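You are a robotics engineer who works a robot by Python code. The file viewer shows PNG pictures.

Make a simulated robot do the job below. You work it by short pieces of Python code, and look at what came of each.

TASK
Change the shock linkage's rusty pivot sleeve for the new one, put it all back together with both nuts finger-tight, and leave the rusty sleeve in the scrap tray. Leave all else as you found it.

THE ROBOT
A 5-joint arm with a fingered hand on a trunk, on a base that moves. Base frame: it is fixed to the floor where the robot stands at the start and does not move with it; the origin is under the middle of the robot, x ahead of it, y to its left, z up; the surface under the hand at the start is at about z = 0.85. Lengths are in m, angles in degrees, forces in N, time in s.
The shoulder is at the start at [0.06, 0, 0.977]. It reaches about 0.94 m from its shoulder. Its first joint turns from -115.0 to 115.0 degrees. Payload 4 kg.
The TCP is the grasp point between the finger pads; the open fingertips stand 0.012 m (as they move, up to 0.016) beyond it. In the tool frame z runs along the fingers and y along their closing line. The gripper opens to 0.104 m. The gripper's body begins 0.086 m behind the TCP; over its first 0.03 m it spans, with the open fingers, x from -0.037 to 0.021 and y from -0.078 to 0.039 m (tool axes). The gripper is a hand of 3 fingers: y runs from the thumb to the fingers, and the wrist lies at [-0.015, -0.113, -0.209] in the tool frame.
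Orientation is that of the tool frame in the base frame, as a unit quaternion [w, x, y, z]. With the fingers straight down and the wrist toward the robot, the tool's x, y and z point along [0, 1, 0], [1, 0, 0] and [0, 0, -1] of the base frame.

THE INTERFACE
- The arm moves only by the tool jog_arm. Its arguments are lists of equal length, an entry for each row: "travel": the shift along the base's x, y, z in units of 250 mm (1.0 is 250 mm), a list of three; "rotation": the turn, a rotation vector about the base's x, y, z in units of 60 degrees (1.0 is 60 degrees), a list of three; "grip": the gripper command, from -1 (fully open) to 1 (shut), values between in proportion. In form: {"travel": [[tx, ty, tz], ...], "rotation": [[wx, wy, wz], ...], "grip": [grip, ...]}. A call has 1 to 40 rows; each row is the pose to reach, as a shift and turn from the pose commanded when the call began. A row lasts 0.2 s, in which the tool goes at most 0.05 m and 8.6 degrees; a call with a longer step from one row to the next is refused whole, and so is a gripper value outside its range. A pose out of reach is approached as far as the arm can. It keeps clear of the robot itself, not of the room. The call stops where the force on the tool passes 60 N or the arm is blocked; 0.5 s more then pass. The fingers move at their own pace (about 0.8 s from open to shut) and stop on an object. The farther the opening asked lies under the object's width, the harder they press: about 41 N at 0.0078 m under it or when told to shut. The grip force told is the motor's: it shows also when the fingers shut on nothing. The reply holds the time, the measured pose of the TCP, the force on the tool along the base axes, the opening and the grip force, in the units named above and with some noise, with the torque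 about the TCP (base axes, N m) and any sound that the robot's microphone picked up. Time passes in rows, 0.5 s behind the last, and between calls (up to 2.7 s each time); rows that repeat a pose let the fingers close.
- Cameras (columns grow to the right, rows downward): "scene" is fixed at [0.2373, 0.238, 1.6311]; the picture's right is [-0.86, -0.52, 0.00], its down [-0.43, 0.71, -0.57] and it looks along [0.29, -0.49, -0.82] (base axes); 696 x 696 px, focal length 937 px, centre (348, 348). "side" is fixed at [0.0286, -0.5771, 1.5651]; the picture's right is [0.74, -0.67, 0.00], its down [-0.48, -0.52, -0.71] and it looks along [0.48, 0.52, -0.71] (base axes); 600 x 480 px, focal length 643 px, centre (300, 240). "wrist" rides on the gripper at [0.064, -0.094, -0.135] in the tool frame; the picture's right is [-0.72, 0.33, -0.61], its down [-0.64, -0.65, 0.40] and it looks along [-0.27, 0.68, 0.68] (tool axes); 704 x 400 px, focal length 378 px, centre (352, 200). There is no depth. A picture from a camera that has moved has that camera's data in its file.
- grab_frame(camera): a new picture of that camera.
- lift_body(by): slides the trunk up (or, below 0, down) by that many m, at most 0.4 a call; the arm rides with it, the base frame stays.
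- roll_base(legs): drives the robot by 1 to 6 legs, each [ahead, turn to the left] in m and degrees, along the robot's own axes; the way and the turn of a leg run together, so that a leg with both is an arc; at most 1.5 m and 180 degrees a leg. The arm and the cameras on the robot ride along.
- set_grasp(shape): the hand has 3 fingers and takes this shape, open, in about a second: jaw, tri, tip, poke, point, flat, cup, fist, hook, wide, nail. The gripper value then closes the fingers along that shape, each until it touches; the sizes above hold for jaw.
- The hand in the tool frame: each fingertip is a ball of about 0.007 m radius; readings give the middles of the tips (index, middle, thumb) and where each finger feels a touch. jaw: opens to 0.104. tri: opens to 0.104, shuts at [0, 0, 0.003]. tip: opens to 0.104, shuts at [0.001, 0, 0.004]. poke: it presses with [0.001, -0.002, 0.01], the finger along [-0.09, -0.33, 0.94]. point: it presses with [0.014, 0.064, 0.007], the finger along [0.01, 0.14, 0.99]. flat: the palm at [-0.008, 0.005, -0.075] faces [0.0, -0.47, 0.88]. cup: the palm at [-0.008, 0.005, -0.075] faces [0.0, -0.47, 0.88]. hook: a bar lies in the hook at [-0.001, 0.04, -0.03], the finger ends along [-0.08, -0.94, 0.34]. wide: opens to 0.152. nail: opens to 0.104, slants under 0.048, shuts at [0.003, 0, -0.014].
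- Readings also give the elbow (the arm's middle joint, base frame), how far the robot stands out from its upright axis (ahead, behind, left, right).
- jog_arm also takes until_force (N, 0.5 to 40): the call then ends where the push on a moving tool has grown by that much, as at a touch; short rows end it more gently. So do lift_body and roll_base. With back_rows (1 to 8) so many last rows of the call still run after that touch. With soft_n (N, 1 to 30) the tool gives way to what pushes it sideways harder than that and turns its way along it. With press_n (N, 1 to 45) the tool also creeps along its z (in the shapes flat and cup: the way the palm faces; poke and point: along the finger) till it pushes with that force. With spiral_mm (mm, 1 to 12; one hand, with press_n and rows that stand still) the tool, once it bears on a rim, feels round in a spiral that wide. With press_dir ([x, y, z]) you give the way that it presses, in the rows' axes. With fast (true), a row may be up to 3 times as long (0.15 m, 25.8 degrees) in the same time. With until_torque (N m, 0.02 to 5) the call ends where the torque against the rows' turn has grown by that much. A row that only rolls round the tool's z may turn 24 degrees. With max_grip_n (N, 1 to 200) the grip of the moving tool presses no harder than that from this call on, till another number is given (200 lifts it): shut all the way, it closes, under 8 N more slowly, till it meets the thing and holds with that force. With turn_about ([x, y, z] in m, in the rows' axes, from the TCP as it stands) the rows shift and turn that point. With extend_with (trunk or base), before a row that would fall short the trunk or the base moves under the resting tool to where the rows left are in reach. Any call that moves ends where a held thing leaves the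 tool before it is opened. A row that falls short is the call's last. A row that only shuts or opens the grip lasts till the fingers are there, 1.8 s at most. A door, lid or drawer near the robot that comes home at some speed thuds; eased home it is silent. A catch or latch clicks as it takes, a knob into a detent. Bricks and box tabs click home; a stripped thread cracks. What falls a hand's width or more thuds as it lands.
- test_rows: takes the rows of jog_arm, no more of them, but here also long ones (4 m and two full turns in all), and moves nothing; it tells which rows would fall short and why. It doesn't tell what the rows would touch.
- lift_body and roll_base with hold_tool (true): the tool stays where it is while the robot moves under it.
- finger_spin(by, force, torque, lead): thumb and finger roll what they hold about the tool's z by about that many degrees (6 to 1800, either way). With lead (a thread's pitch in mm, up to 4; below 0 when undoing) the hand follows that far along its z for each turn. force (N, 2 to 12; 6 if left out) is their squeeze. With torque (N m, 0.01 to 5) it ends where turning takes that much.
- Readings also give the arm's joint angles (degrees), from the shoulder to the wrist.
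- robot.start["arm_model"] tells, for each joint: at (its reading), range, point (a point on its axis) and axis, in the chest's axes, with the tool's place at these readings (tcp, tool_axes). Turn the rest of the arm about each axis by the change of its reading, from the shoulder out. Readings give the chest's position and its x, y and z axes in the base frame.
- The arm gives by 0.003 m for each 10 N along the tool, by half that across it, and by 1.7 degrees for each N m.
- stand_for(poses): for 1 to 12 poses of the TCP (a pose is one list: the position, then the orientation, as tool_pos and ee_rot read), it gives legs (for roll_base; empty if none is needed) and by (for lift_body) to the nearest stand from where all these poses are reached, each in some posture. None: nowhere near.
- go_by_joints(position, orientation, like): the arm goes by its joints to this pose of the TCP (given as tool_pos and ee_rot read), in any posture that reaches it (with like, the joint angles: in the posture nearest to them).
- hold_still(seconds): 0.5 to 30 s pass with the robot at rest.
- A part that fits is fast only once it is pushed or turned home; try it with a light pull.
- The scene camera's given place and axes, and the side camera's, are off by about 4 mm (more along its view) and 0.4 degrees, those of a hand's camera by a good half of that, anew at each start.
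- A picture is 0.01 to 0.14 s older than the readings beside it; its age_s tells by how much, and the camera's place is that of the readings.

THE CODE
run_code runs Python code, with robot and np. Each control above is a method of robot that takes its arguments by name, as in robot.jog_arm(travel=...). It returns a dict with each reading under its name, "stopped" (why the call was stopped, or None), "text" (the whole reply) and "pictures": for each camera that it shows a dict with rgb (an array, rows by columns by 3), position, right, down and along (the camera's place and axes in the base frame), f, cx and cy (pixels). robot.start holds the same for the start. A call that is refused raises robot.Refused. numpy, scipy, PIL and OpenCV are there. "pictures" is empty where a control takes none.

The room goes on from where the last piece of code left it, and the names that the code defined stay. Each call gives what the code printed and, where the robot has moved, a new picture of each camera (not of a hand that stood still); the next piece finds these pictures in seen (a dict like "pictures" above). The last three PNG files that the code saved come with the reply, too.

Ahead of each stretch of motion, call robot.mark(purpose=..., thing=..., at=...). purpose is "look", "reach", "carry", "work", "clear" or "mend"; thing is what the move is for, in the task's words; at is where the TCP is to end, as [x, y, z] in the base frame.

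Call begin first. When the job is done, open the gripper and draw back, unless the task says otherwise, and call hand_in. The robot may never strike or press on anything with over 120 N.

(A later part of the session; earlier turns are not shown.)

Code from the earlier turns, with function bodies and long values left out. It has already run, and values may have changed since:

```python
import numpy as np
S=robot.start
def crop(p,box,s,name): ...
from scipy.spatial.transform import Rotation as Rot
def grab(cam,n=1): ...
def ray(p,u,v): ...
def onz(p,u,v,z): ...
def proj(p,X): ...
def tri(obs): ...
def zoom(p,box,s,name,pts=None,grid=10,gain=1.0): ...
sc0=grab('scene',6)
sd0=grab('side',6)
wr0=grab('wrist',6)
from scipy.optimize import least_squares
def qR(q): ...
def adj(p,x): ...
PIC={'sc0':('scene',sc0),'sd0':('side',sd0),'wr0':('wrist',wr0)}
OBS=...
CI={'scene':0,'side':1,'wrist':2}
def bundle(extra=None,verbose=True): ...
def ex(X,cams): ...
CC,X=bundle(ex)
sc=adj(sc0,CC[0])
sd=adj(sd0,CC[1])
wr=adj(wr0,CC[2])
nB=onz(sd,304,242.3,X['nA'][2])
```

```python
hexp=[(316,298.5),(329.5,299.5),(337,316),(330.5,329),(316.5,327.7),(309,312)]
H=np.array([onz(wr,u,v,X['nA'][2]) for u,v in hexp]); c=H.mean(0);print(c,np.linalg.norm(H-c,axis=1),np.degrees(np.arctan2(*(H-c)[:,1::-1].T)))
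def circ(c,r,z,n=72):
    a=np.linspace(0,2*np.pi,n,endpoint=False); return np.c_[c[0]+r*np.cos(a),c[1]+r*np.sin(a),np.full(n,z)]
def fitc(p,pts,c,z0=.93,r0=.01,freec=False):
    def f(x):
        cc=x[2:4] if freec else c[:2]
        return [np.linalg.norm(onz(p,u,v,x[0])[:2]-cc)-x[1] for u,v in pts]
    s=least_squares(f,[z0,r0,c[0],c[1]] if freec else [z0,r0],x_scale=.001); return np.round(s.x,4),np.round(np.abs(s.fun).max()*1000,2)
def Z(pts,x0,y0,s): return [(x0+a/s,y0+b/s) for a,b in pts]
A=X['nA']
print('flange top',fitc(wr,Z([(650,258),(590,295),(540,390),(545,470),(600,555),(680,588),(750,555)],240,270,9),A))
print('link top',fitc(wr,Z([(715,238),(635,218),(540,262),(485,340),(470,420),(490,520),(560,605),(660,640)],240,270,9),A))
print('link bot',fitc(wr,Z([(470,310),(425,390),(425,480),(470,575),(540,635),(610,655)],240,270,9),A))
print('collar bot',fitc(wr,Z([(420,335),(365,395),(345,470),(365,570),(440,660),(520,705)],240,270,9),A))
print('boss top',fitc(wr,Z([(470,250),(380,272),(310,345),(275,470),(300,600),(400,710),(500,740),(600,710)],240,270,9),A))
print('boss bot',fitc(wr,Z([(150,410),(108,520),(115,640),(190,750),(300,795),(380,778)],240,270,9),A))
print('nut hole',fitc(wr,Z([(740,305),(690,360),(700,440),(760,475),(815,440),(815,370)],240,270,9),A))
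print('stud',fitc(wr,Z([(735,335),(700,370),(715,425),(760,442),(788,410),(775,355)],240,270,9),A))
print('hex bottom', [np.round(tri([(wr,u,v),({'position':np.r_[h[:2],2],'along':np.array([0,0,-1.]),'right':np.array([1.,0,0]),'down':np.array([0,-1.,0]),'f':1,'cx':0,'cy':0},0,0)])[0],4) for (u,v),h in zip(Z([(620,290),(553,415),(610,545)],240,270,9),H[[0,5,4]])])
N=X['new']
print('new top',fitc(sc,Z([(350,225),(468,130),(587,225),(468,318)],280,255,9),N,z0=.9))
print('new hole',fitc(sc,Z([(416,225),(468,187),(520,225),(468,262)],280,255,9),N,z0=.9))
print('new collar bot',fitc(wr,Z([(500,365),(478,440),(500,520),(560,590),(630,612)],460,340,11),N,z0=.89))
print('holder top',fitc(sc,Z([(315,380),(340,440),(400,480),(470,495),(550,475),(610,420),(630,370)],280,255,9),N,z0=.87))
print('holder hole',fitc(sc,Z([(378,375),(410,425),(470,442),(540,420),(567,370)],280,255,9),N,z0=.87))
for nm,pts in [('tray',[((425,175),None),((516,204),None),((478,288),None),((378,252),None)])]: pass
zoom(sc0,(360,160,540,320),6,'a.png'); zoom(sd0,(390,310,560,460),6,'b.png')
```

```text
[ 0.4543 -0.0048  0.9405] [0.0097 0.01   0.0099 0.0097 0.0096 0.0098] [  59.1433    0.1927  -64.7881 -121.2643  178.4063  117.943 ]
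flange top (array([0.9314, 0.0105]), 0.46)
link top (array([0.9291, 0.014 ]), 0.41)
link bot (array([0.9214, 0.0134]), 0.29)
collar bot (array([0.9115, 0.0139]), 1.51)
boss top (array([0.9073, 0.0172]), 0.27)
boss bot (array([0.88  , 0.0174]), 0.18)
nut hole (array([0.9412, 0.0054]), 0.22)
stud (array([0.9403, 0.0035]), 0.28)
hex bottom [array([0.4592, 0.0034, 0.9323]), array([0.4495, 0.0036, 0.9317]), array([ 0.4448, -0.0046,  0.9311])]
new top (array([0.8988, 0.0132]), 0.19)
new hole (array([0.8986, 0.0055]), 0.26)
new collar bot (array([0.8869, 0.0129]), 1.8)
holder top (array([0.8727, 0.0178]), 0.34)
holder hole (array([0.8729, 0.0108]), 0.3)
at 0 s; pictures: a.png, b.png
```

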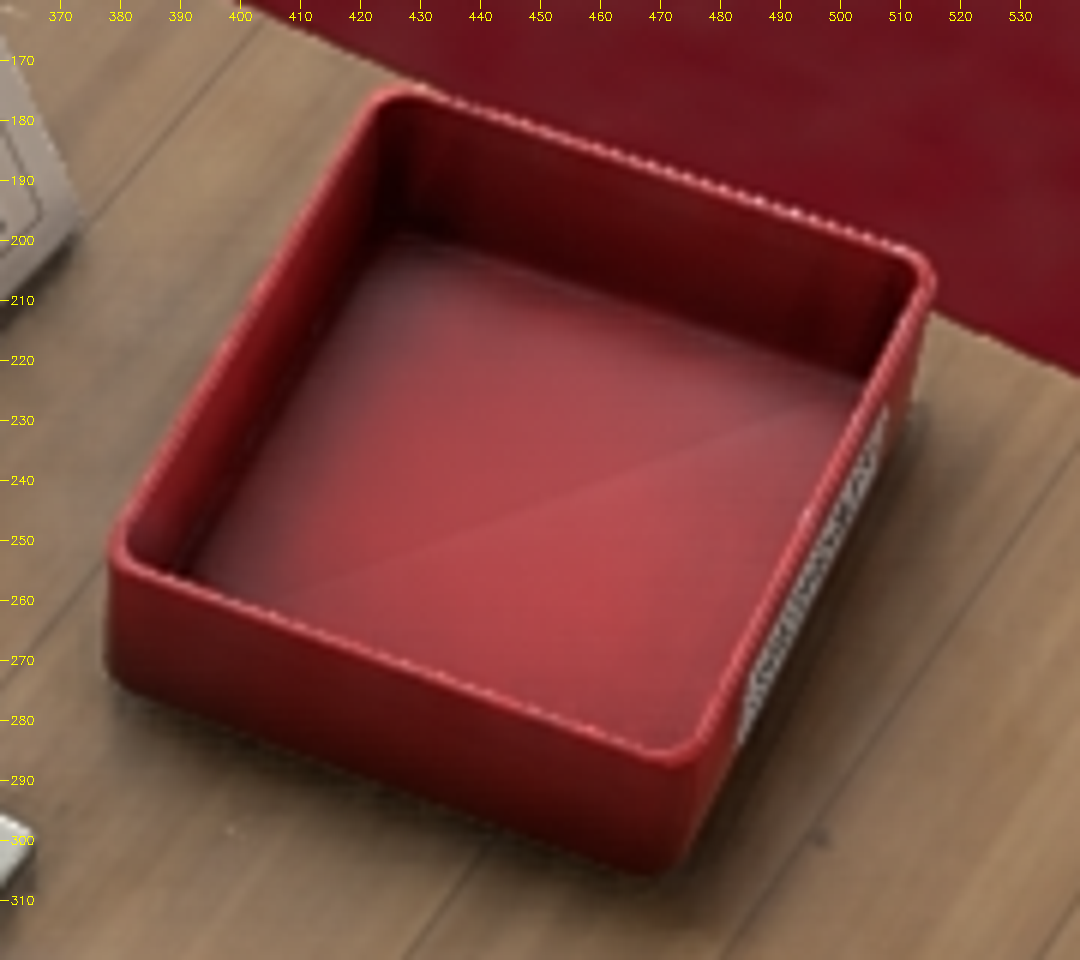

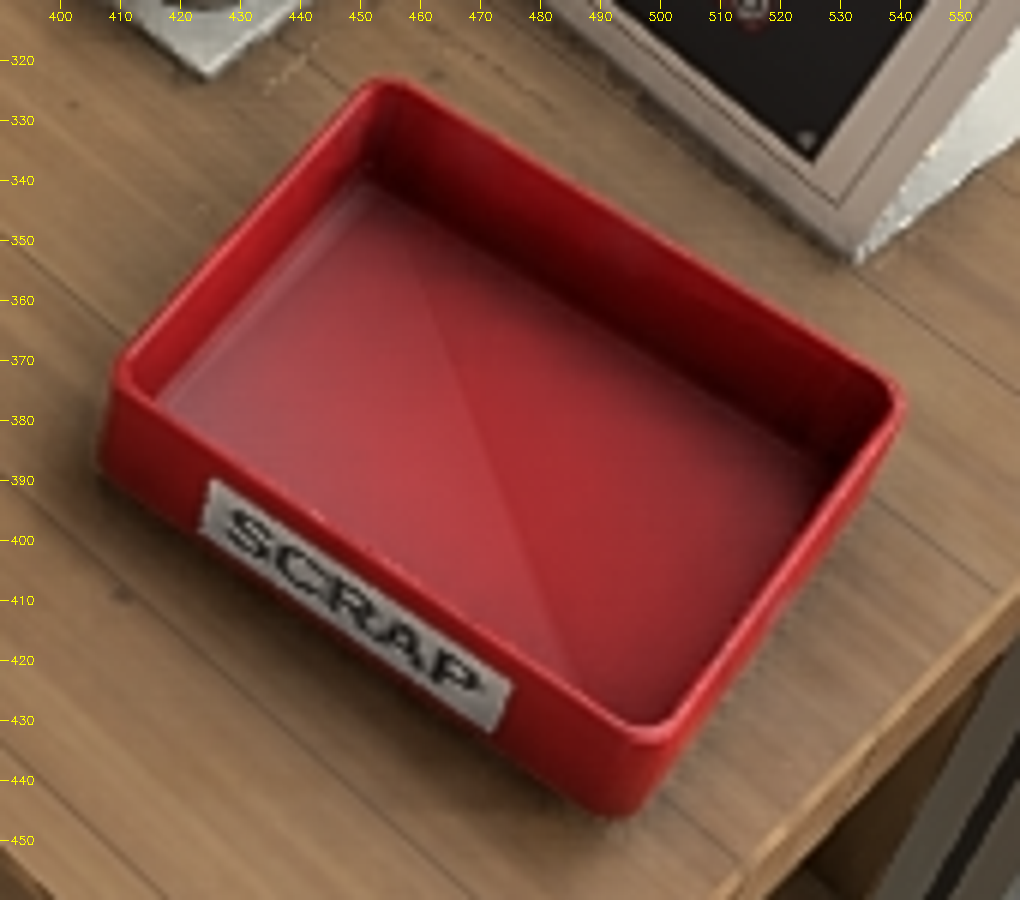

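```python
am=S['arm_model']
T0=np.array(am['tool_axes']).T; U,_,Vt=np.linalg.svd(T0); T0=U@Vt
ax7=np.array(am['axis'][6]); ax7/=np.linalg.norm(ax7)
AX_T=T0.T@ax7; W_T=T0.T@(np.array(am['point'][5])-np.array(am['tcp']))
print(AX_T,W_T)
Tz=Rot.from_rotvec([0,0,np.radians(am['at'][0])]).as_matrix()@Rot.from_rotvec(-ax7*np.radians(am['at'][6])).as_matrix()@T0
print(Tz)
R0=np.array([[0,1,0],[1,0,0],[0,0,-1.]]).T
SH=np.array([0.06,0.0])
def Rz(a): return Rot.from_rotvec([0,0,a]).as_matrix()
def ori(p,roll=0.,pitch=0.):
    Rl=Rot.from_rotvec([0,np.radians(pitch),0]).as_matrix()@R0@Rot.from_rotvec(np.array([0,.6,.8])*np.radians(roll)).as_matrix()
    off=(Rl@np.array([-.015,-.113,-.209]))[1]
    d=np.array(p[:2])-SH
    psi=np.arctan2(d[1],d[0])+np.arcsin(off/np.linalg.norm(d))
    return Rz(psi)@Rl
def yaw(R): return np.degrees(np.arctan2(R[1,1],R[0,1]))
print(ori(S['tool_pos'],0.84),qR(S['ee_rot']))
rs=[robot.grab_frame(camera='side') for i in range(8)]
print(rs[0].keys())
print(np.array([r['tool_pos'] for r in rs]).std(0),np.array([r['tool_pos'] for r in rs]).mean(0),np.array([r['ee_rot'] for r in rs]).std(0),np.array([r['ft_force'] for r in rs]).std(0)) if 'tool_pos' in rs[0] else print(rs[0]['text'])
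print('tray',[np.round(tri([(sc,*a),(sd,*b)])[0],3) for a,b in [((379,252),(453,323)),((474,285),(410,372)),((515,204),(498,433)),((423,176),(540,376))]])
print('table',[np.round(onz(sd,u,v,.852),3) for u,v in [(103,172),(310,80),(240,310),(336,190),(533,353)]])
```

```text
[0.     0.6019 0.7986] [-0.0151 -0.1135 -0.2092]
[[-0.      1.     -0.0013]
 [ 1.      0.      0.0001]
 [ 0.0001 -0.0013 -1.    ]]
[[-0.0082  1.     -0.0001]
 [ 0.9999  0.0082  0.0088]
 [ 0.0088 -0.0001 -1.    ]] [[-0.0071  1.     -0.0014]
 [ 0.9999  0.0071  0.0099]
 [ 0.0099 -0.0014 -1.    ]]
dict_keys(['stopped', 'text', 'taken', 'pictures'])
taken
tray [array([ 0.532, -0.321,  0.887]), array([ 0.429, -0.334,  0.889]), array([ 0.442, -0.456,  0.888]), array([ 0.548, -0.445,  0.884])]
table [array([0.368, 0.32 , 0.852]), array([0.848, 0.298, 0.852]), array([ 0.352, -0.089,  0.852]), array([0.638, 0.006, 0.852]), array([ 0.596, -0.412,  0.852])]
at 0 s; pictures: none, as the robot has not moved
```

```python
LOG=[]
class St: pass
st=St(); st.p=np.array(S['tool_pos'],float); st.R=ori(st.p,0.84); st.roll=0.84; st.pitch=0.; st.w=0.104
def G(w): return float(np.clip(1-2*w/0.104,-1,1))
def show(r):
    LOG.append(r); st.last=r
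    R=qR(r['ee_rot'])
    print('t',r['time_s'],'stop',r['stopped'],'pos',r['tool_pos'],'yaw %.2f'%yaw(R),'z',np.round(R[:,2],3),'F',r['ft_force'],'T',r['ft_torque'],'open',r['opening'],'gf',r['grasp_force'])
    print('  tips',r.get('fingertips'),'j',r.get('joint angles'),'chest',r.get('chest position'))
    known=('time_s','tool_pos','ee_rot','ft_force:','ft_torque:','opening','grasp_force','shape','fingertips','joint angles','elbow','trunk travel','robot x','stands out','chest')
    for l in r['text'].split('\n'):
        if not l.startswith(known): print('  |',l)
    return r
def mkrows(rows):
    tr=[];ro=[];gr=[]
    for p,roll,pitch,w in rows:
        tr.append(((np.array(p)-st.p)/.25).tolist())
        ro.append((Rot.from_matrix(ori(p,roll,pitch)@st.R.T).as_rotvec()/np.radians(60)).tolist())
        gr.append(G(w))
    return dict(travel=tr,rotation=ro,grip=gr)
def run(rows,**kw):
    r=robot.jog_arm(**mkrows(rows),**kw)
    p,st.roll,st.pitch,st.w=rows[-1]; st.p=np.array(p,float); st.R=ori(p,st.roll,st.pitch)
    return show(r)
def line(p,n,roll=None,pitch=None,w=None,frm=None,ease=True):
    p0,r0,a0,w0=frm if frm is not None else (st.p,st.roll,st.pitch,st.w)
    roll=r0 if roll is None else roll; pitch=a0 if pitch is None else pitch; w=w0 if w is None else w
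    out=[]
    for i in range(1,n+1):
        s=i/n
        if ease: s=0.5*s+0.5*(0.5-0.5*np.cos(np.pi*s))
        out.append((np.array(p0)+(np.array(p)-p0)*s,r0+(roll-r0)*s,a0+(pitch-a0)*s,w0+(w-w0)*s))
    return out
A=np.array([0.4543,-0.0047]);B=np.array([0.4517,-0.1153])
for p in [(*A,.965),(*A,.94),(*B,.94),(*A,.92),(.45,.13,.864),(.45,.2,.864),(.49,-.39,.90),(.55,-.2575,.897)]:
    t=robot.test_rows(**mkrows([(p,0,0,.04)])); print(p,t['text'])
robot.mark(purpose='reach',thing='left nut',at=[*A.tolist(),0.9412])
r=show(robot.set_grasp(shape='tip'))
r=run(line((*A,0.966),4,roll=0,w=0.036))
```

```text
(0.4543, -0.0047, 0.965) every row is in reach
fingertips at the last pose, as now bent (base frame): [[0.513, -0.002, 0.962], [0.513, -0.019, 0.961], [0.396, -0.002, 0.963]]
(0.4543, -0.0047, 0.94) every row is in reach
fingertips at the last pose, as now bent (base frame): [[0.513, -0.002, 0.937], [0.513, -0.019, 0.936], [0.396, -0.002, 0.938]]
(0.4517, -0.1153, 0.94) every row is in reach
fingertips at the last pose, as now bent (base frame): [[0.509, -0.129, 0.937], [0.504, -0.145, 0.936], [0.396, -0.097, 0.938]]
(0.4543, -0.0047, 0.92) every row is in reach
fingertips at the last pose, as now bent (base frame): [[0.513, -0.002, 0.917], [0.513, -0.019, 0.916], [0.396, -0.002, 0.918]]
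(0.45, 0.13, 0.864) every row is in reach
fingertips at the last pose, as now bent (base frame): [[0.504, 0.151, 0.861], [0.51, 0.135, 0.86], [0.394, 0.113, 0.862]]
(0.45, 0.2, 0.864) every row is in reach
fingertips at the last pose, as now bent (base frame): [[0.5, 0.229, 0.861], [0.508, 0.214, 0.86], [0.397, 0.174, 0.862]]
(0.49, -0.39, 0.9) would fall short: row 1 (row 1: the arm can't take that pose from this posture; short by 0.358 m and 36.0 degrees; another posture of the arm reaches the last pose; with extend_with the robot looks for a place from which the rows are in reach)
fingertips at the last pose, as now bent (base frame): [[0.536, -0.426, 0.897], [0.525, -0.439, 0.896], [0.448, -0.35, 0.898]]
(0.55, -0.2575, 0.897) every row is in reach
fingertips at the last pose, as now bent (base frame): [[0.604, -0.281, 0.894], [0.596, -0.297, 0.893], [0.499, -0.229, 0.895]]
t 0.9 stop None pos [0.4451, 0.0232, 0.995] yaw 0.41 z [-0.001  0.01  -1.   ] F [-0.1, 0.2, -0.1] T [-0.03, -0.02, -0.03] open 0.1031 gf 0.1
  tips [[0.0009, 0.0575, 0.0031], [-0.0095, -0.0038, -0.0419], [0.0001, -0.059, 0.0019]] j [-1.0, -17.8, 0.0, 131.2, 0.0, 29.6, 0.8] chest [-0.0001, 0.0002, 0.9755]
t 2.2 stop None pos [0.4547, -0.005, 0.9666] yaw -3.08 z [ 0.     0.003 -1.   ] F [0.3, 0.1, 0.6] T [-0.01, -0.02, -0.01] open 0.0444 gf 13.2
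  tips [[0.0002, 0.0273, 0.0039], [-0.0088, -0.0043, -0.0472], [0.0003, -0.0294, 0.0033]] j [2.9, -14.3, 0.0, 133.3, 0.0, 24.0, 0.1] chest [-0.0002, 0.0002, 0.9755]
  | joints allow a turn about the tool's z of: [0.0, 0.0]
at 2 s; pictures: scene, wrist, side
```

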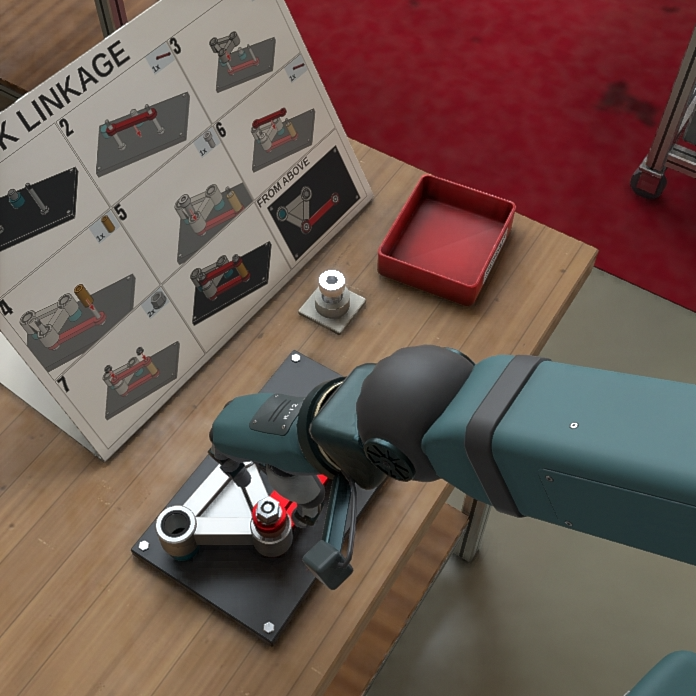

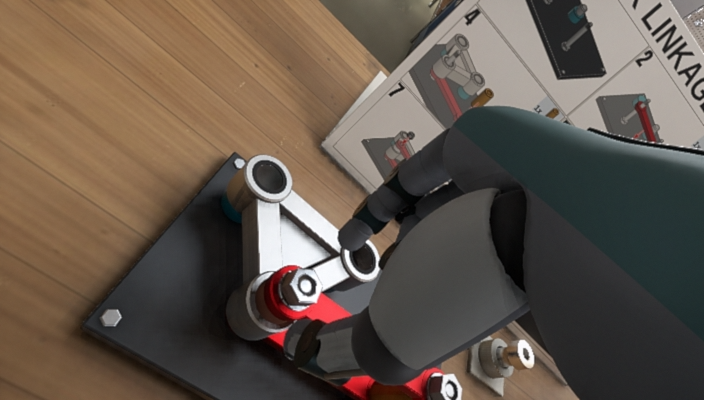

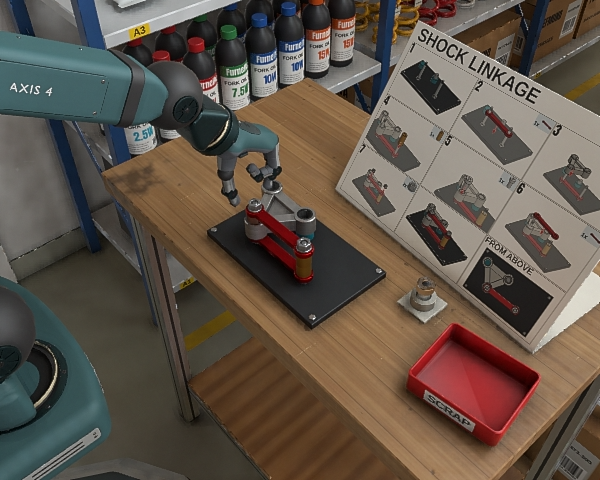

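```python
r1=show(robot.hold_still(seconds=0.5))
sc1=grab('scene',4); sd1=grab('side',4); wr1=grab('wrist',4)
def tipsW(r): return np.array(r['tool_pos'])+np.array(r['fingertips'])@qR(r['ee_rot']).T
def sph(p,c,rad=.007,n=40):
    d=c-p['position'];d/=np.linalg.norm(d);a=np.cross(d,[0,0,1.]);a/=np.linalg.norm(a);b=np.cross(d,a)
    t=np.linspace(0,2*np.pi,n,endpoint=False)
    return proj(p,c+rad*(np.outer(np.cos(t),a)+np.outer(np.sin(t),b)))
tw=tipsW(r1)
w=adj(wr1,CC[2]); s_=adj(sd1,CC[1]); c_=adj(sc1,CC[0])
zoom(w,(220,140,400,380),5.5,'a.png',pts=np.r_[sph(w,tw[0]),sph(w,tw[2]),proj(w,circ(A,.0054,.9405,24))],gain=1.4)
zoom(s_,(210,150,310,230),11,'b.png',pts=np.r_[sph(s_,tw[0]),sph(s_,tw[2])],gain=1.4)
zoom(c_,(220,450,330,560),9,'c.png',pts=np.r_[sph(c_,tw[0]),sph(c_,tw[2]),proj(c_,circ(A,.0054,.9405,24))],gain=1.4)
print(wr1['position'],np.array(r1['tool_pos'])+qR(r1['ee_rot'])@[.064,-.094,-.135])
```

```text
t 2.8 stop None pos [0.4547, -0.0054, 0.9667] yaw -3.08 z [ 0.  0. -1.] F [0.1, 0.5, 0.2] T [-0.02, 0.02, 0.01] open 0.0326 gf 0.0
  tips [[0.001, 0.0208, 0.0023], [-0.0088, -0.0043, -0.0472], [0.0002, -0.0224, 0.0026]] j [3.0, -14.3, 0.0, 133.3, 0.0, 24.0, 0.1] chest [-0.0001, 0.0002, 0.9755]
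  | mean force: [0.25, 0.03, -0.1]
[0.3634 0.0636 1.101 ] [0.3643 0.0636 1.1017]
at 3 s; pictures: scene, wrist, side, a.png, b.png, c.png
```

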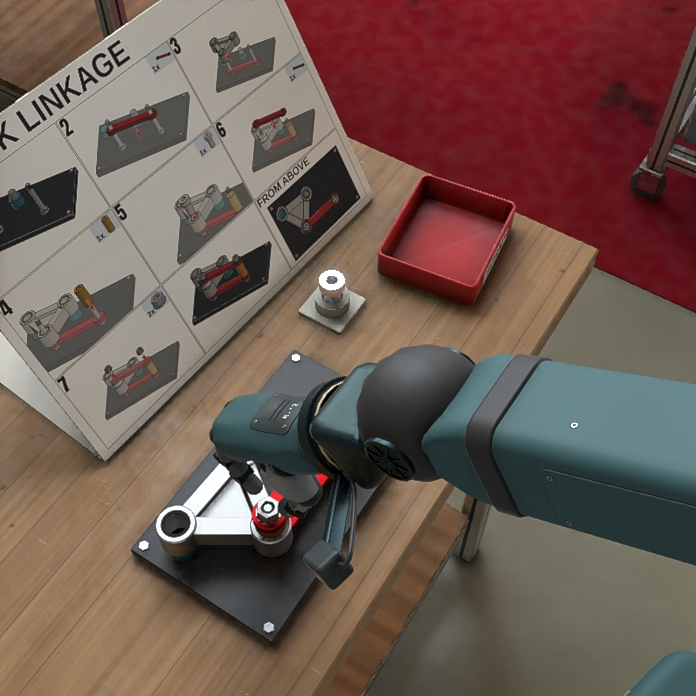

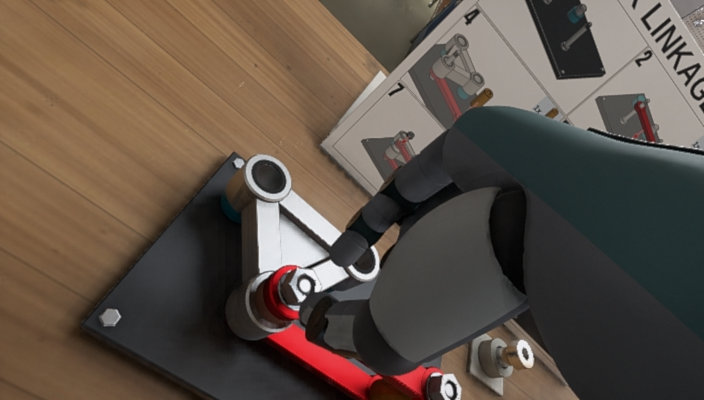

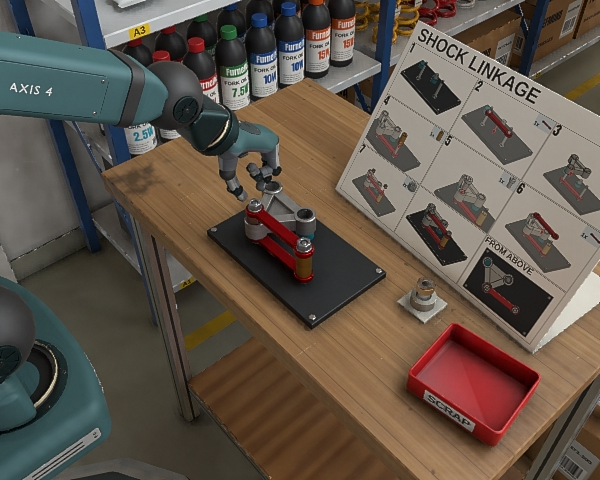

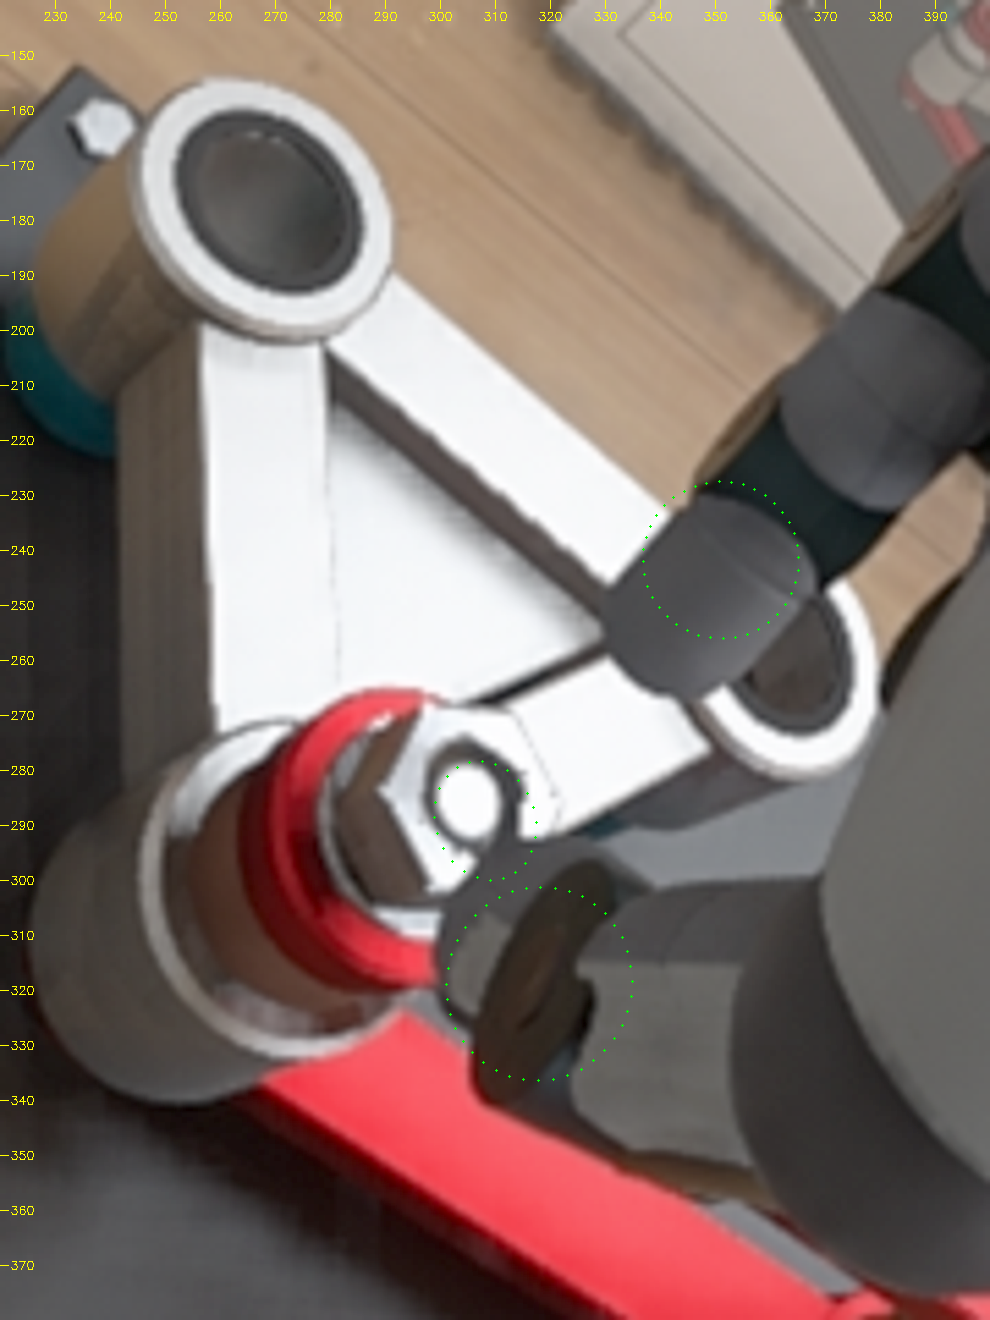

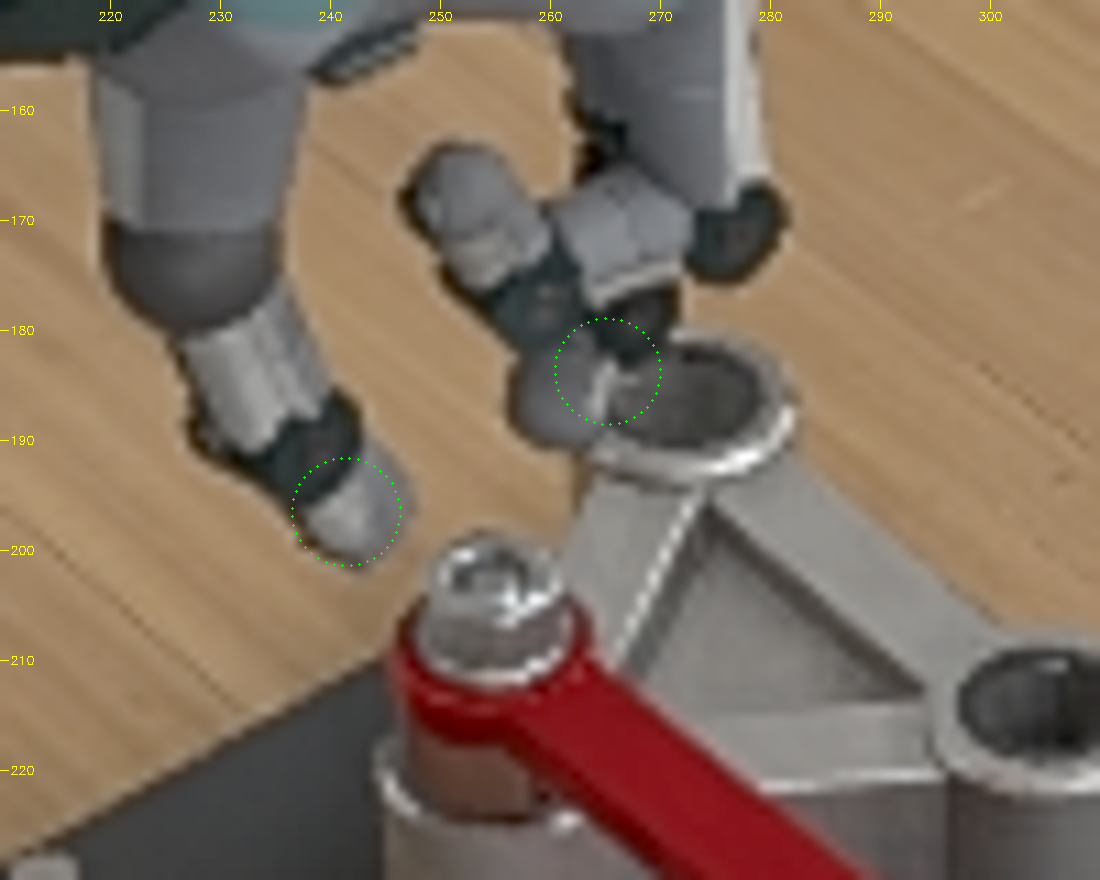

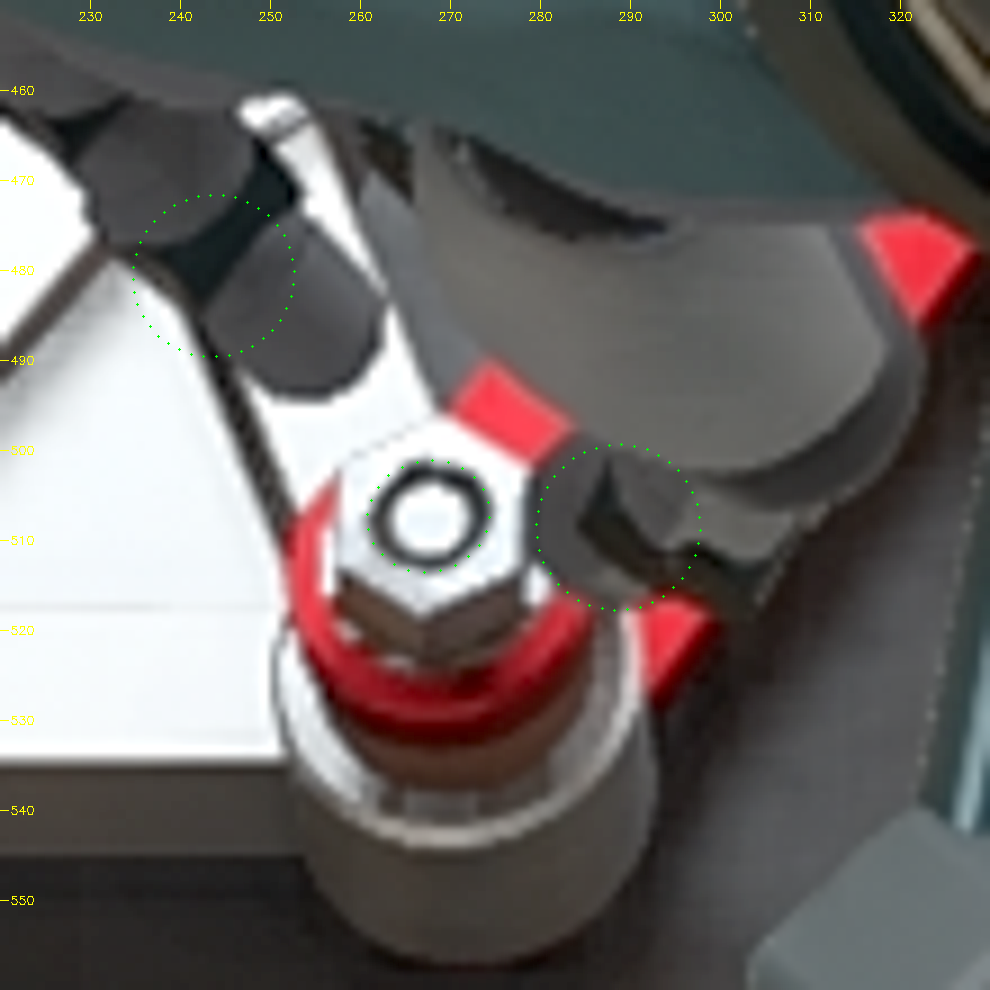

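```python
r1=show(robot.hold_still(seconds=0.5))
print(r1['text'])
sc1=grab('scene',4); sd1=grab('side',4); wr1=grab('wrist',4)
tw=tipsW(r1)
w=adj(wr1,CC[2]); s_=adj(sd1,CC[1]); c_=adj(sc1,CC[0])
zoom(w,(260,210,400,360),7,'a.png',pts=np.r_[sph(w,tw[0]),sph(w,tw[2]),proj(w,circ(A,.0054,.9405,24))],gain=1.4)
zoom(s_,(210,150,310,230),11,'b.png',pts=np.r_[sph(s_,tw[0]),sph(s_,tw[2])],gain=1.4)
zoom(c_,(220,450,330,560),9,'c.png',pts=np.r_[sph(c_,tw[0]),sph(c_,tw[2]),proj(c_,circ(A,.0054,.9405,24))],gain=1.4)
for i in range(5):
    p=robot.grab_frame(camera='wrist')['pictures']['wrist'];print(p['position'],p['along'],p['right'])
```

```text
t 3.3 stop None pos [0.4547, -0.0053, 0.9667] yaw -3.08 z [ 0.  0. -1.] F [0.3, 0.2, 0.9] T [0.03, -0.01, 0.02] open 0.0351 gf 0.0
  tips [[0.0005, 0.0252, 0.0044], [-0.0088, -0.0043, -0.0472], [0.0003, -0.0257, 0.0029]] j [3.0, -14.3, 0.0, 133.3, 0.0, 24.0, 0.1] chest [-0.0001, 0.0002, 0.9755]
  | mean force: [-0.08, -0.22, 0.12]
time_s: 3.3
tool_pos: [0.4547, -0.0053, 0.9667]
ee_rot: [0.0, 0.726, 0.688, 0.0]
ft_force: [0.3, 0.2, 0.9]
mean force: [-0.08, -0.22, 0.12]
ft_torque: [0.03, -0.01, 0.02]
opening: 0.0351
grasp_force: 0.0
shape: tip
fingertips: [[0.0005, 0.0252, 0.0044], [-0.0088, -0.0043, -0.0472], [0.0003, -0.0257, 0.0029]]
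joint angles: [3.0, -14.3, 0.0, 133.3, 0.0, 24.0, 0.1]
elbow: [0.0129, 0.0029, 1.3146]
trunk travel left (down, up): [-0.49, 0.5]
robot x, y, heading: [-0.0028, -0.0005, 0.1]
stands out: [0.505, 0.286, 0.326, 0.326]
chest position: [-0.0001, 0.0002, 0.9755]
chest axes: [[1.0, 0.0, 0.0], [0.0, 1.0, -0.0001], [0.0, 0.0001, 1.0]]
[0.3635 0.0636 1.101 ] [ 0.6689 -0.3029 -0.6788] [ 0.2873 -0.7368  0.6121]
[0.3635 0.0636 1.101 ] [ 0.6689 -0.3029 -0.6788] [ 0.2873 -0.7368  0.6121]
[0.3635 0.0636 1.101 ] [ 0.6689 -0.3029 -0.6788] [ 0.2873 -0.7368  0.6121]
[0.3635 0.0636 1.101 ] [ 0.6689 -0.3029 -0.6788] [ 0.2873 -0.7368  0.6121]
[0.3635 0.0636 1.101 ] [ 0.6689 -0.3029 -0.6788] [ 0.2873 -0.7368  0.6121]
at 3 s; pictures: scene, wrist, side, a.png, b.png, c.png
```

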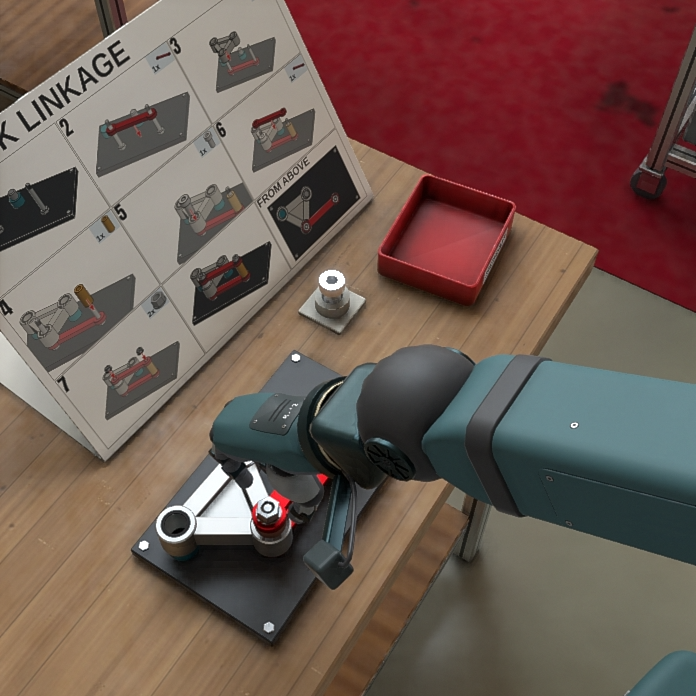

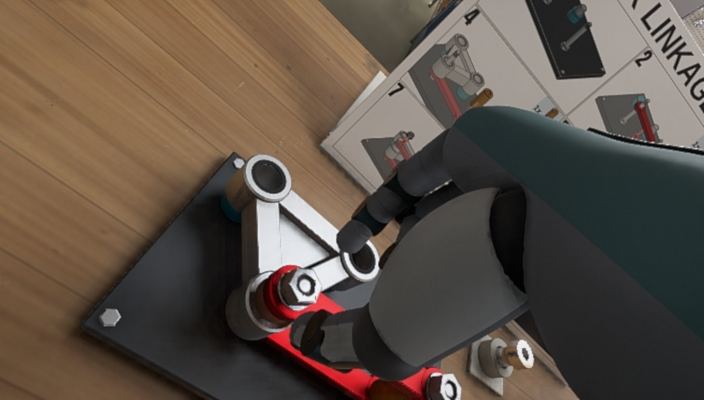

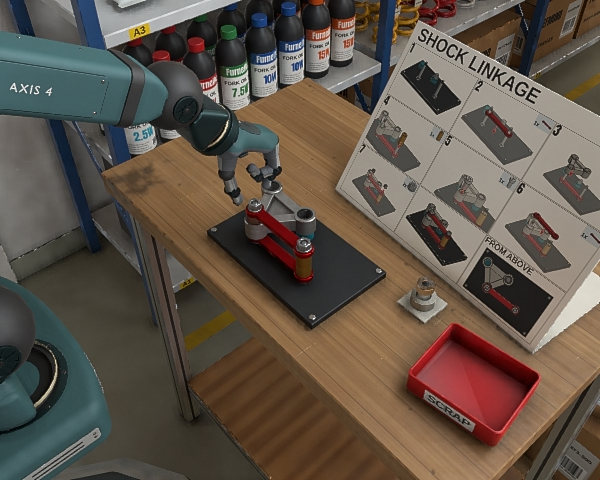

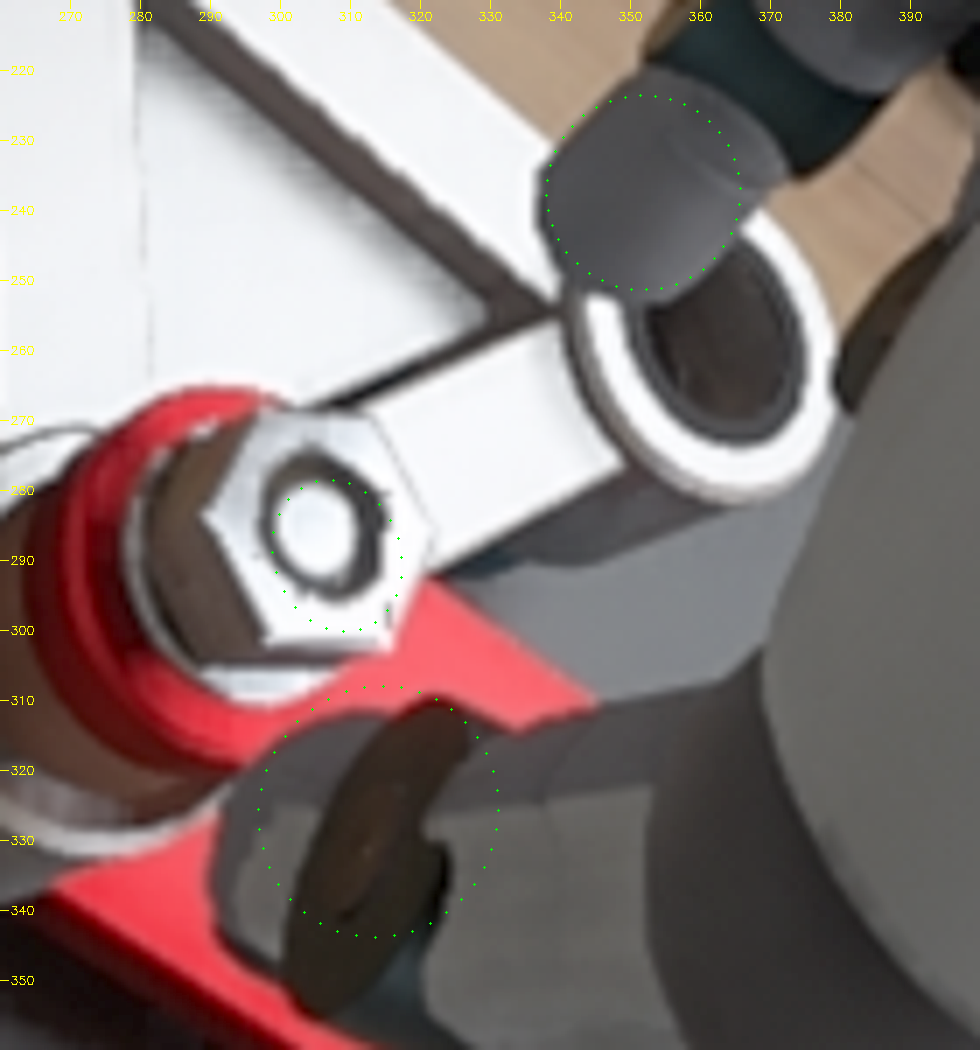

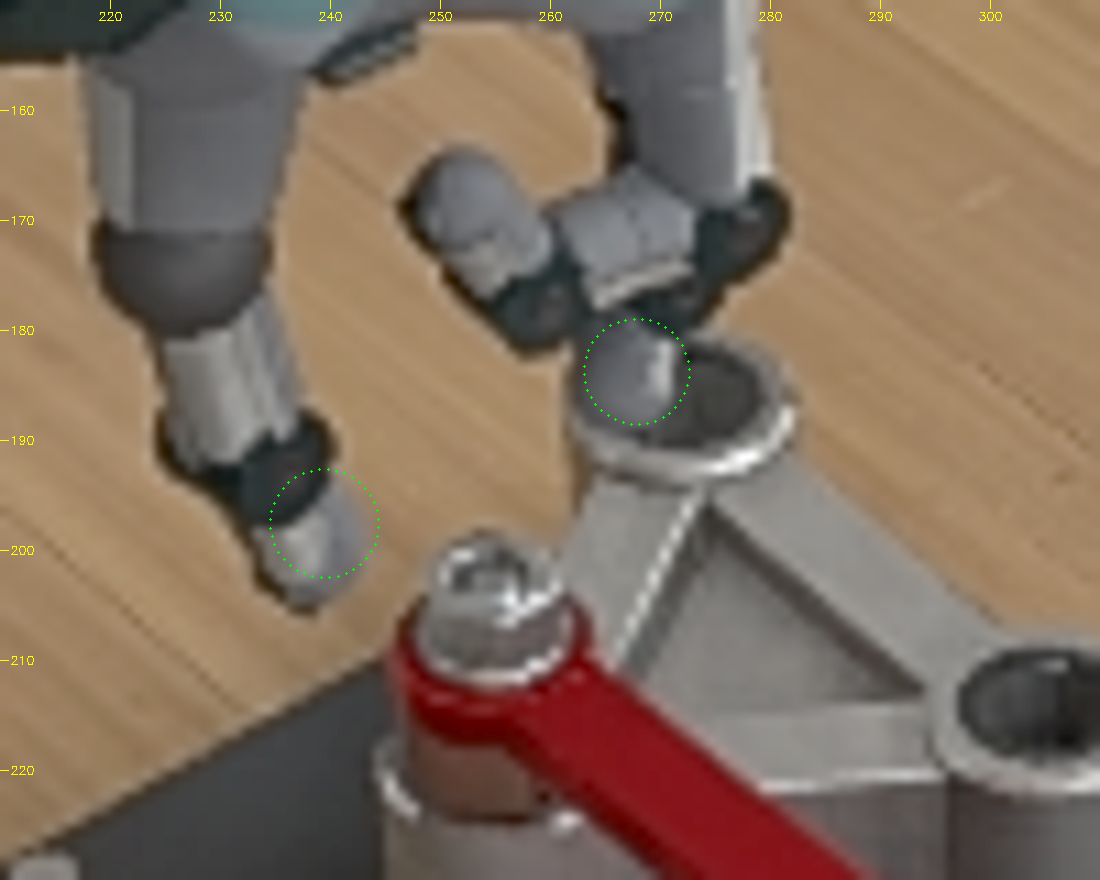

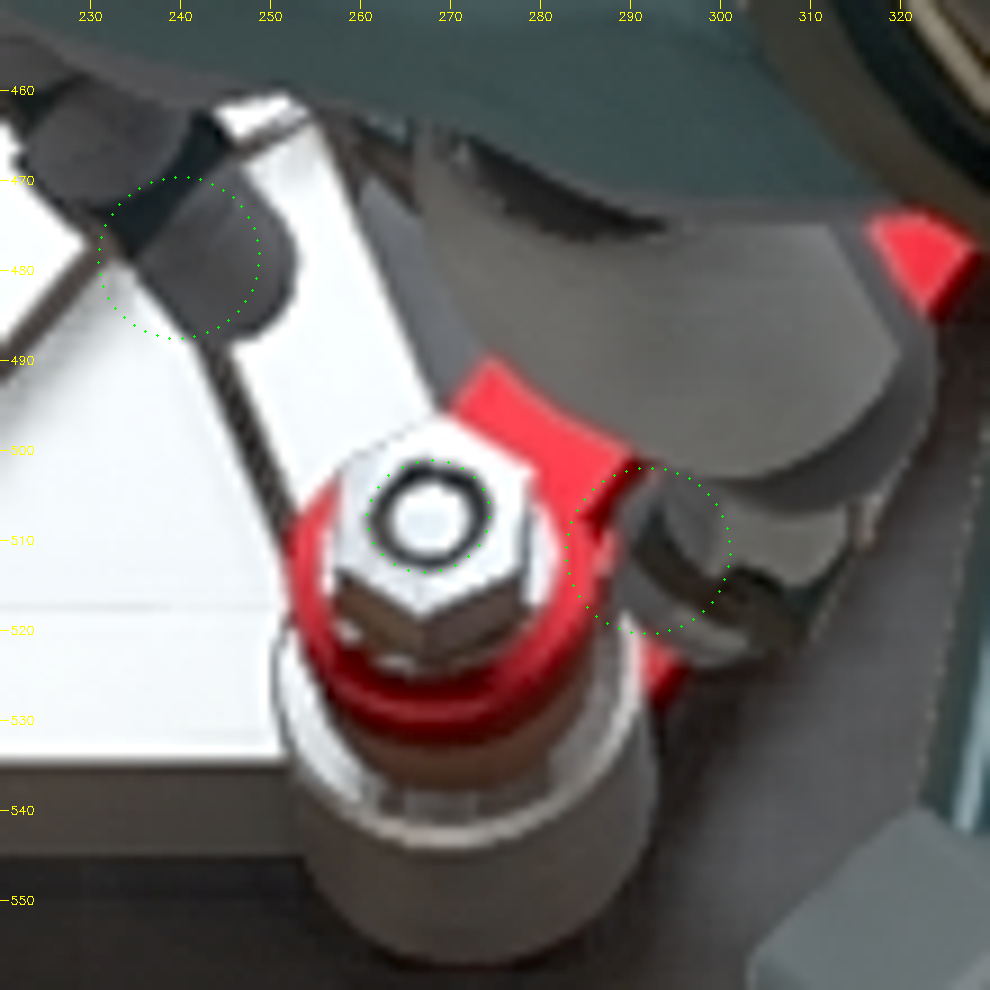

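```python
zoom(wr1,(90,300,135,335),16,'a.png',grid=5)
zoom(wr1,(410,325,545,400),8,'b.png')
zoom(wr1,(220,140,300,210),12,'c.png')
```

```text
at 3 s; pictures: a.png, b.png, c.png
```

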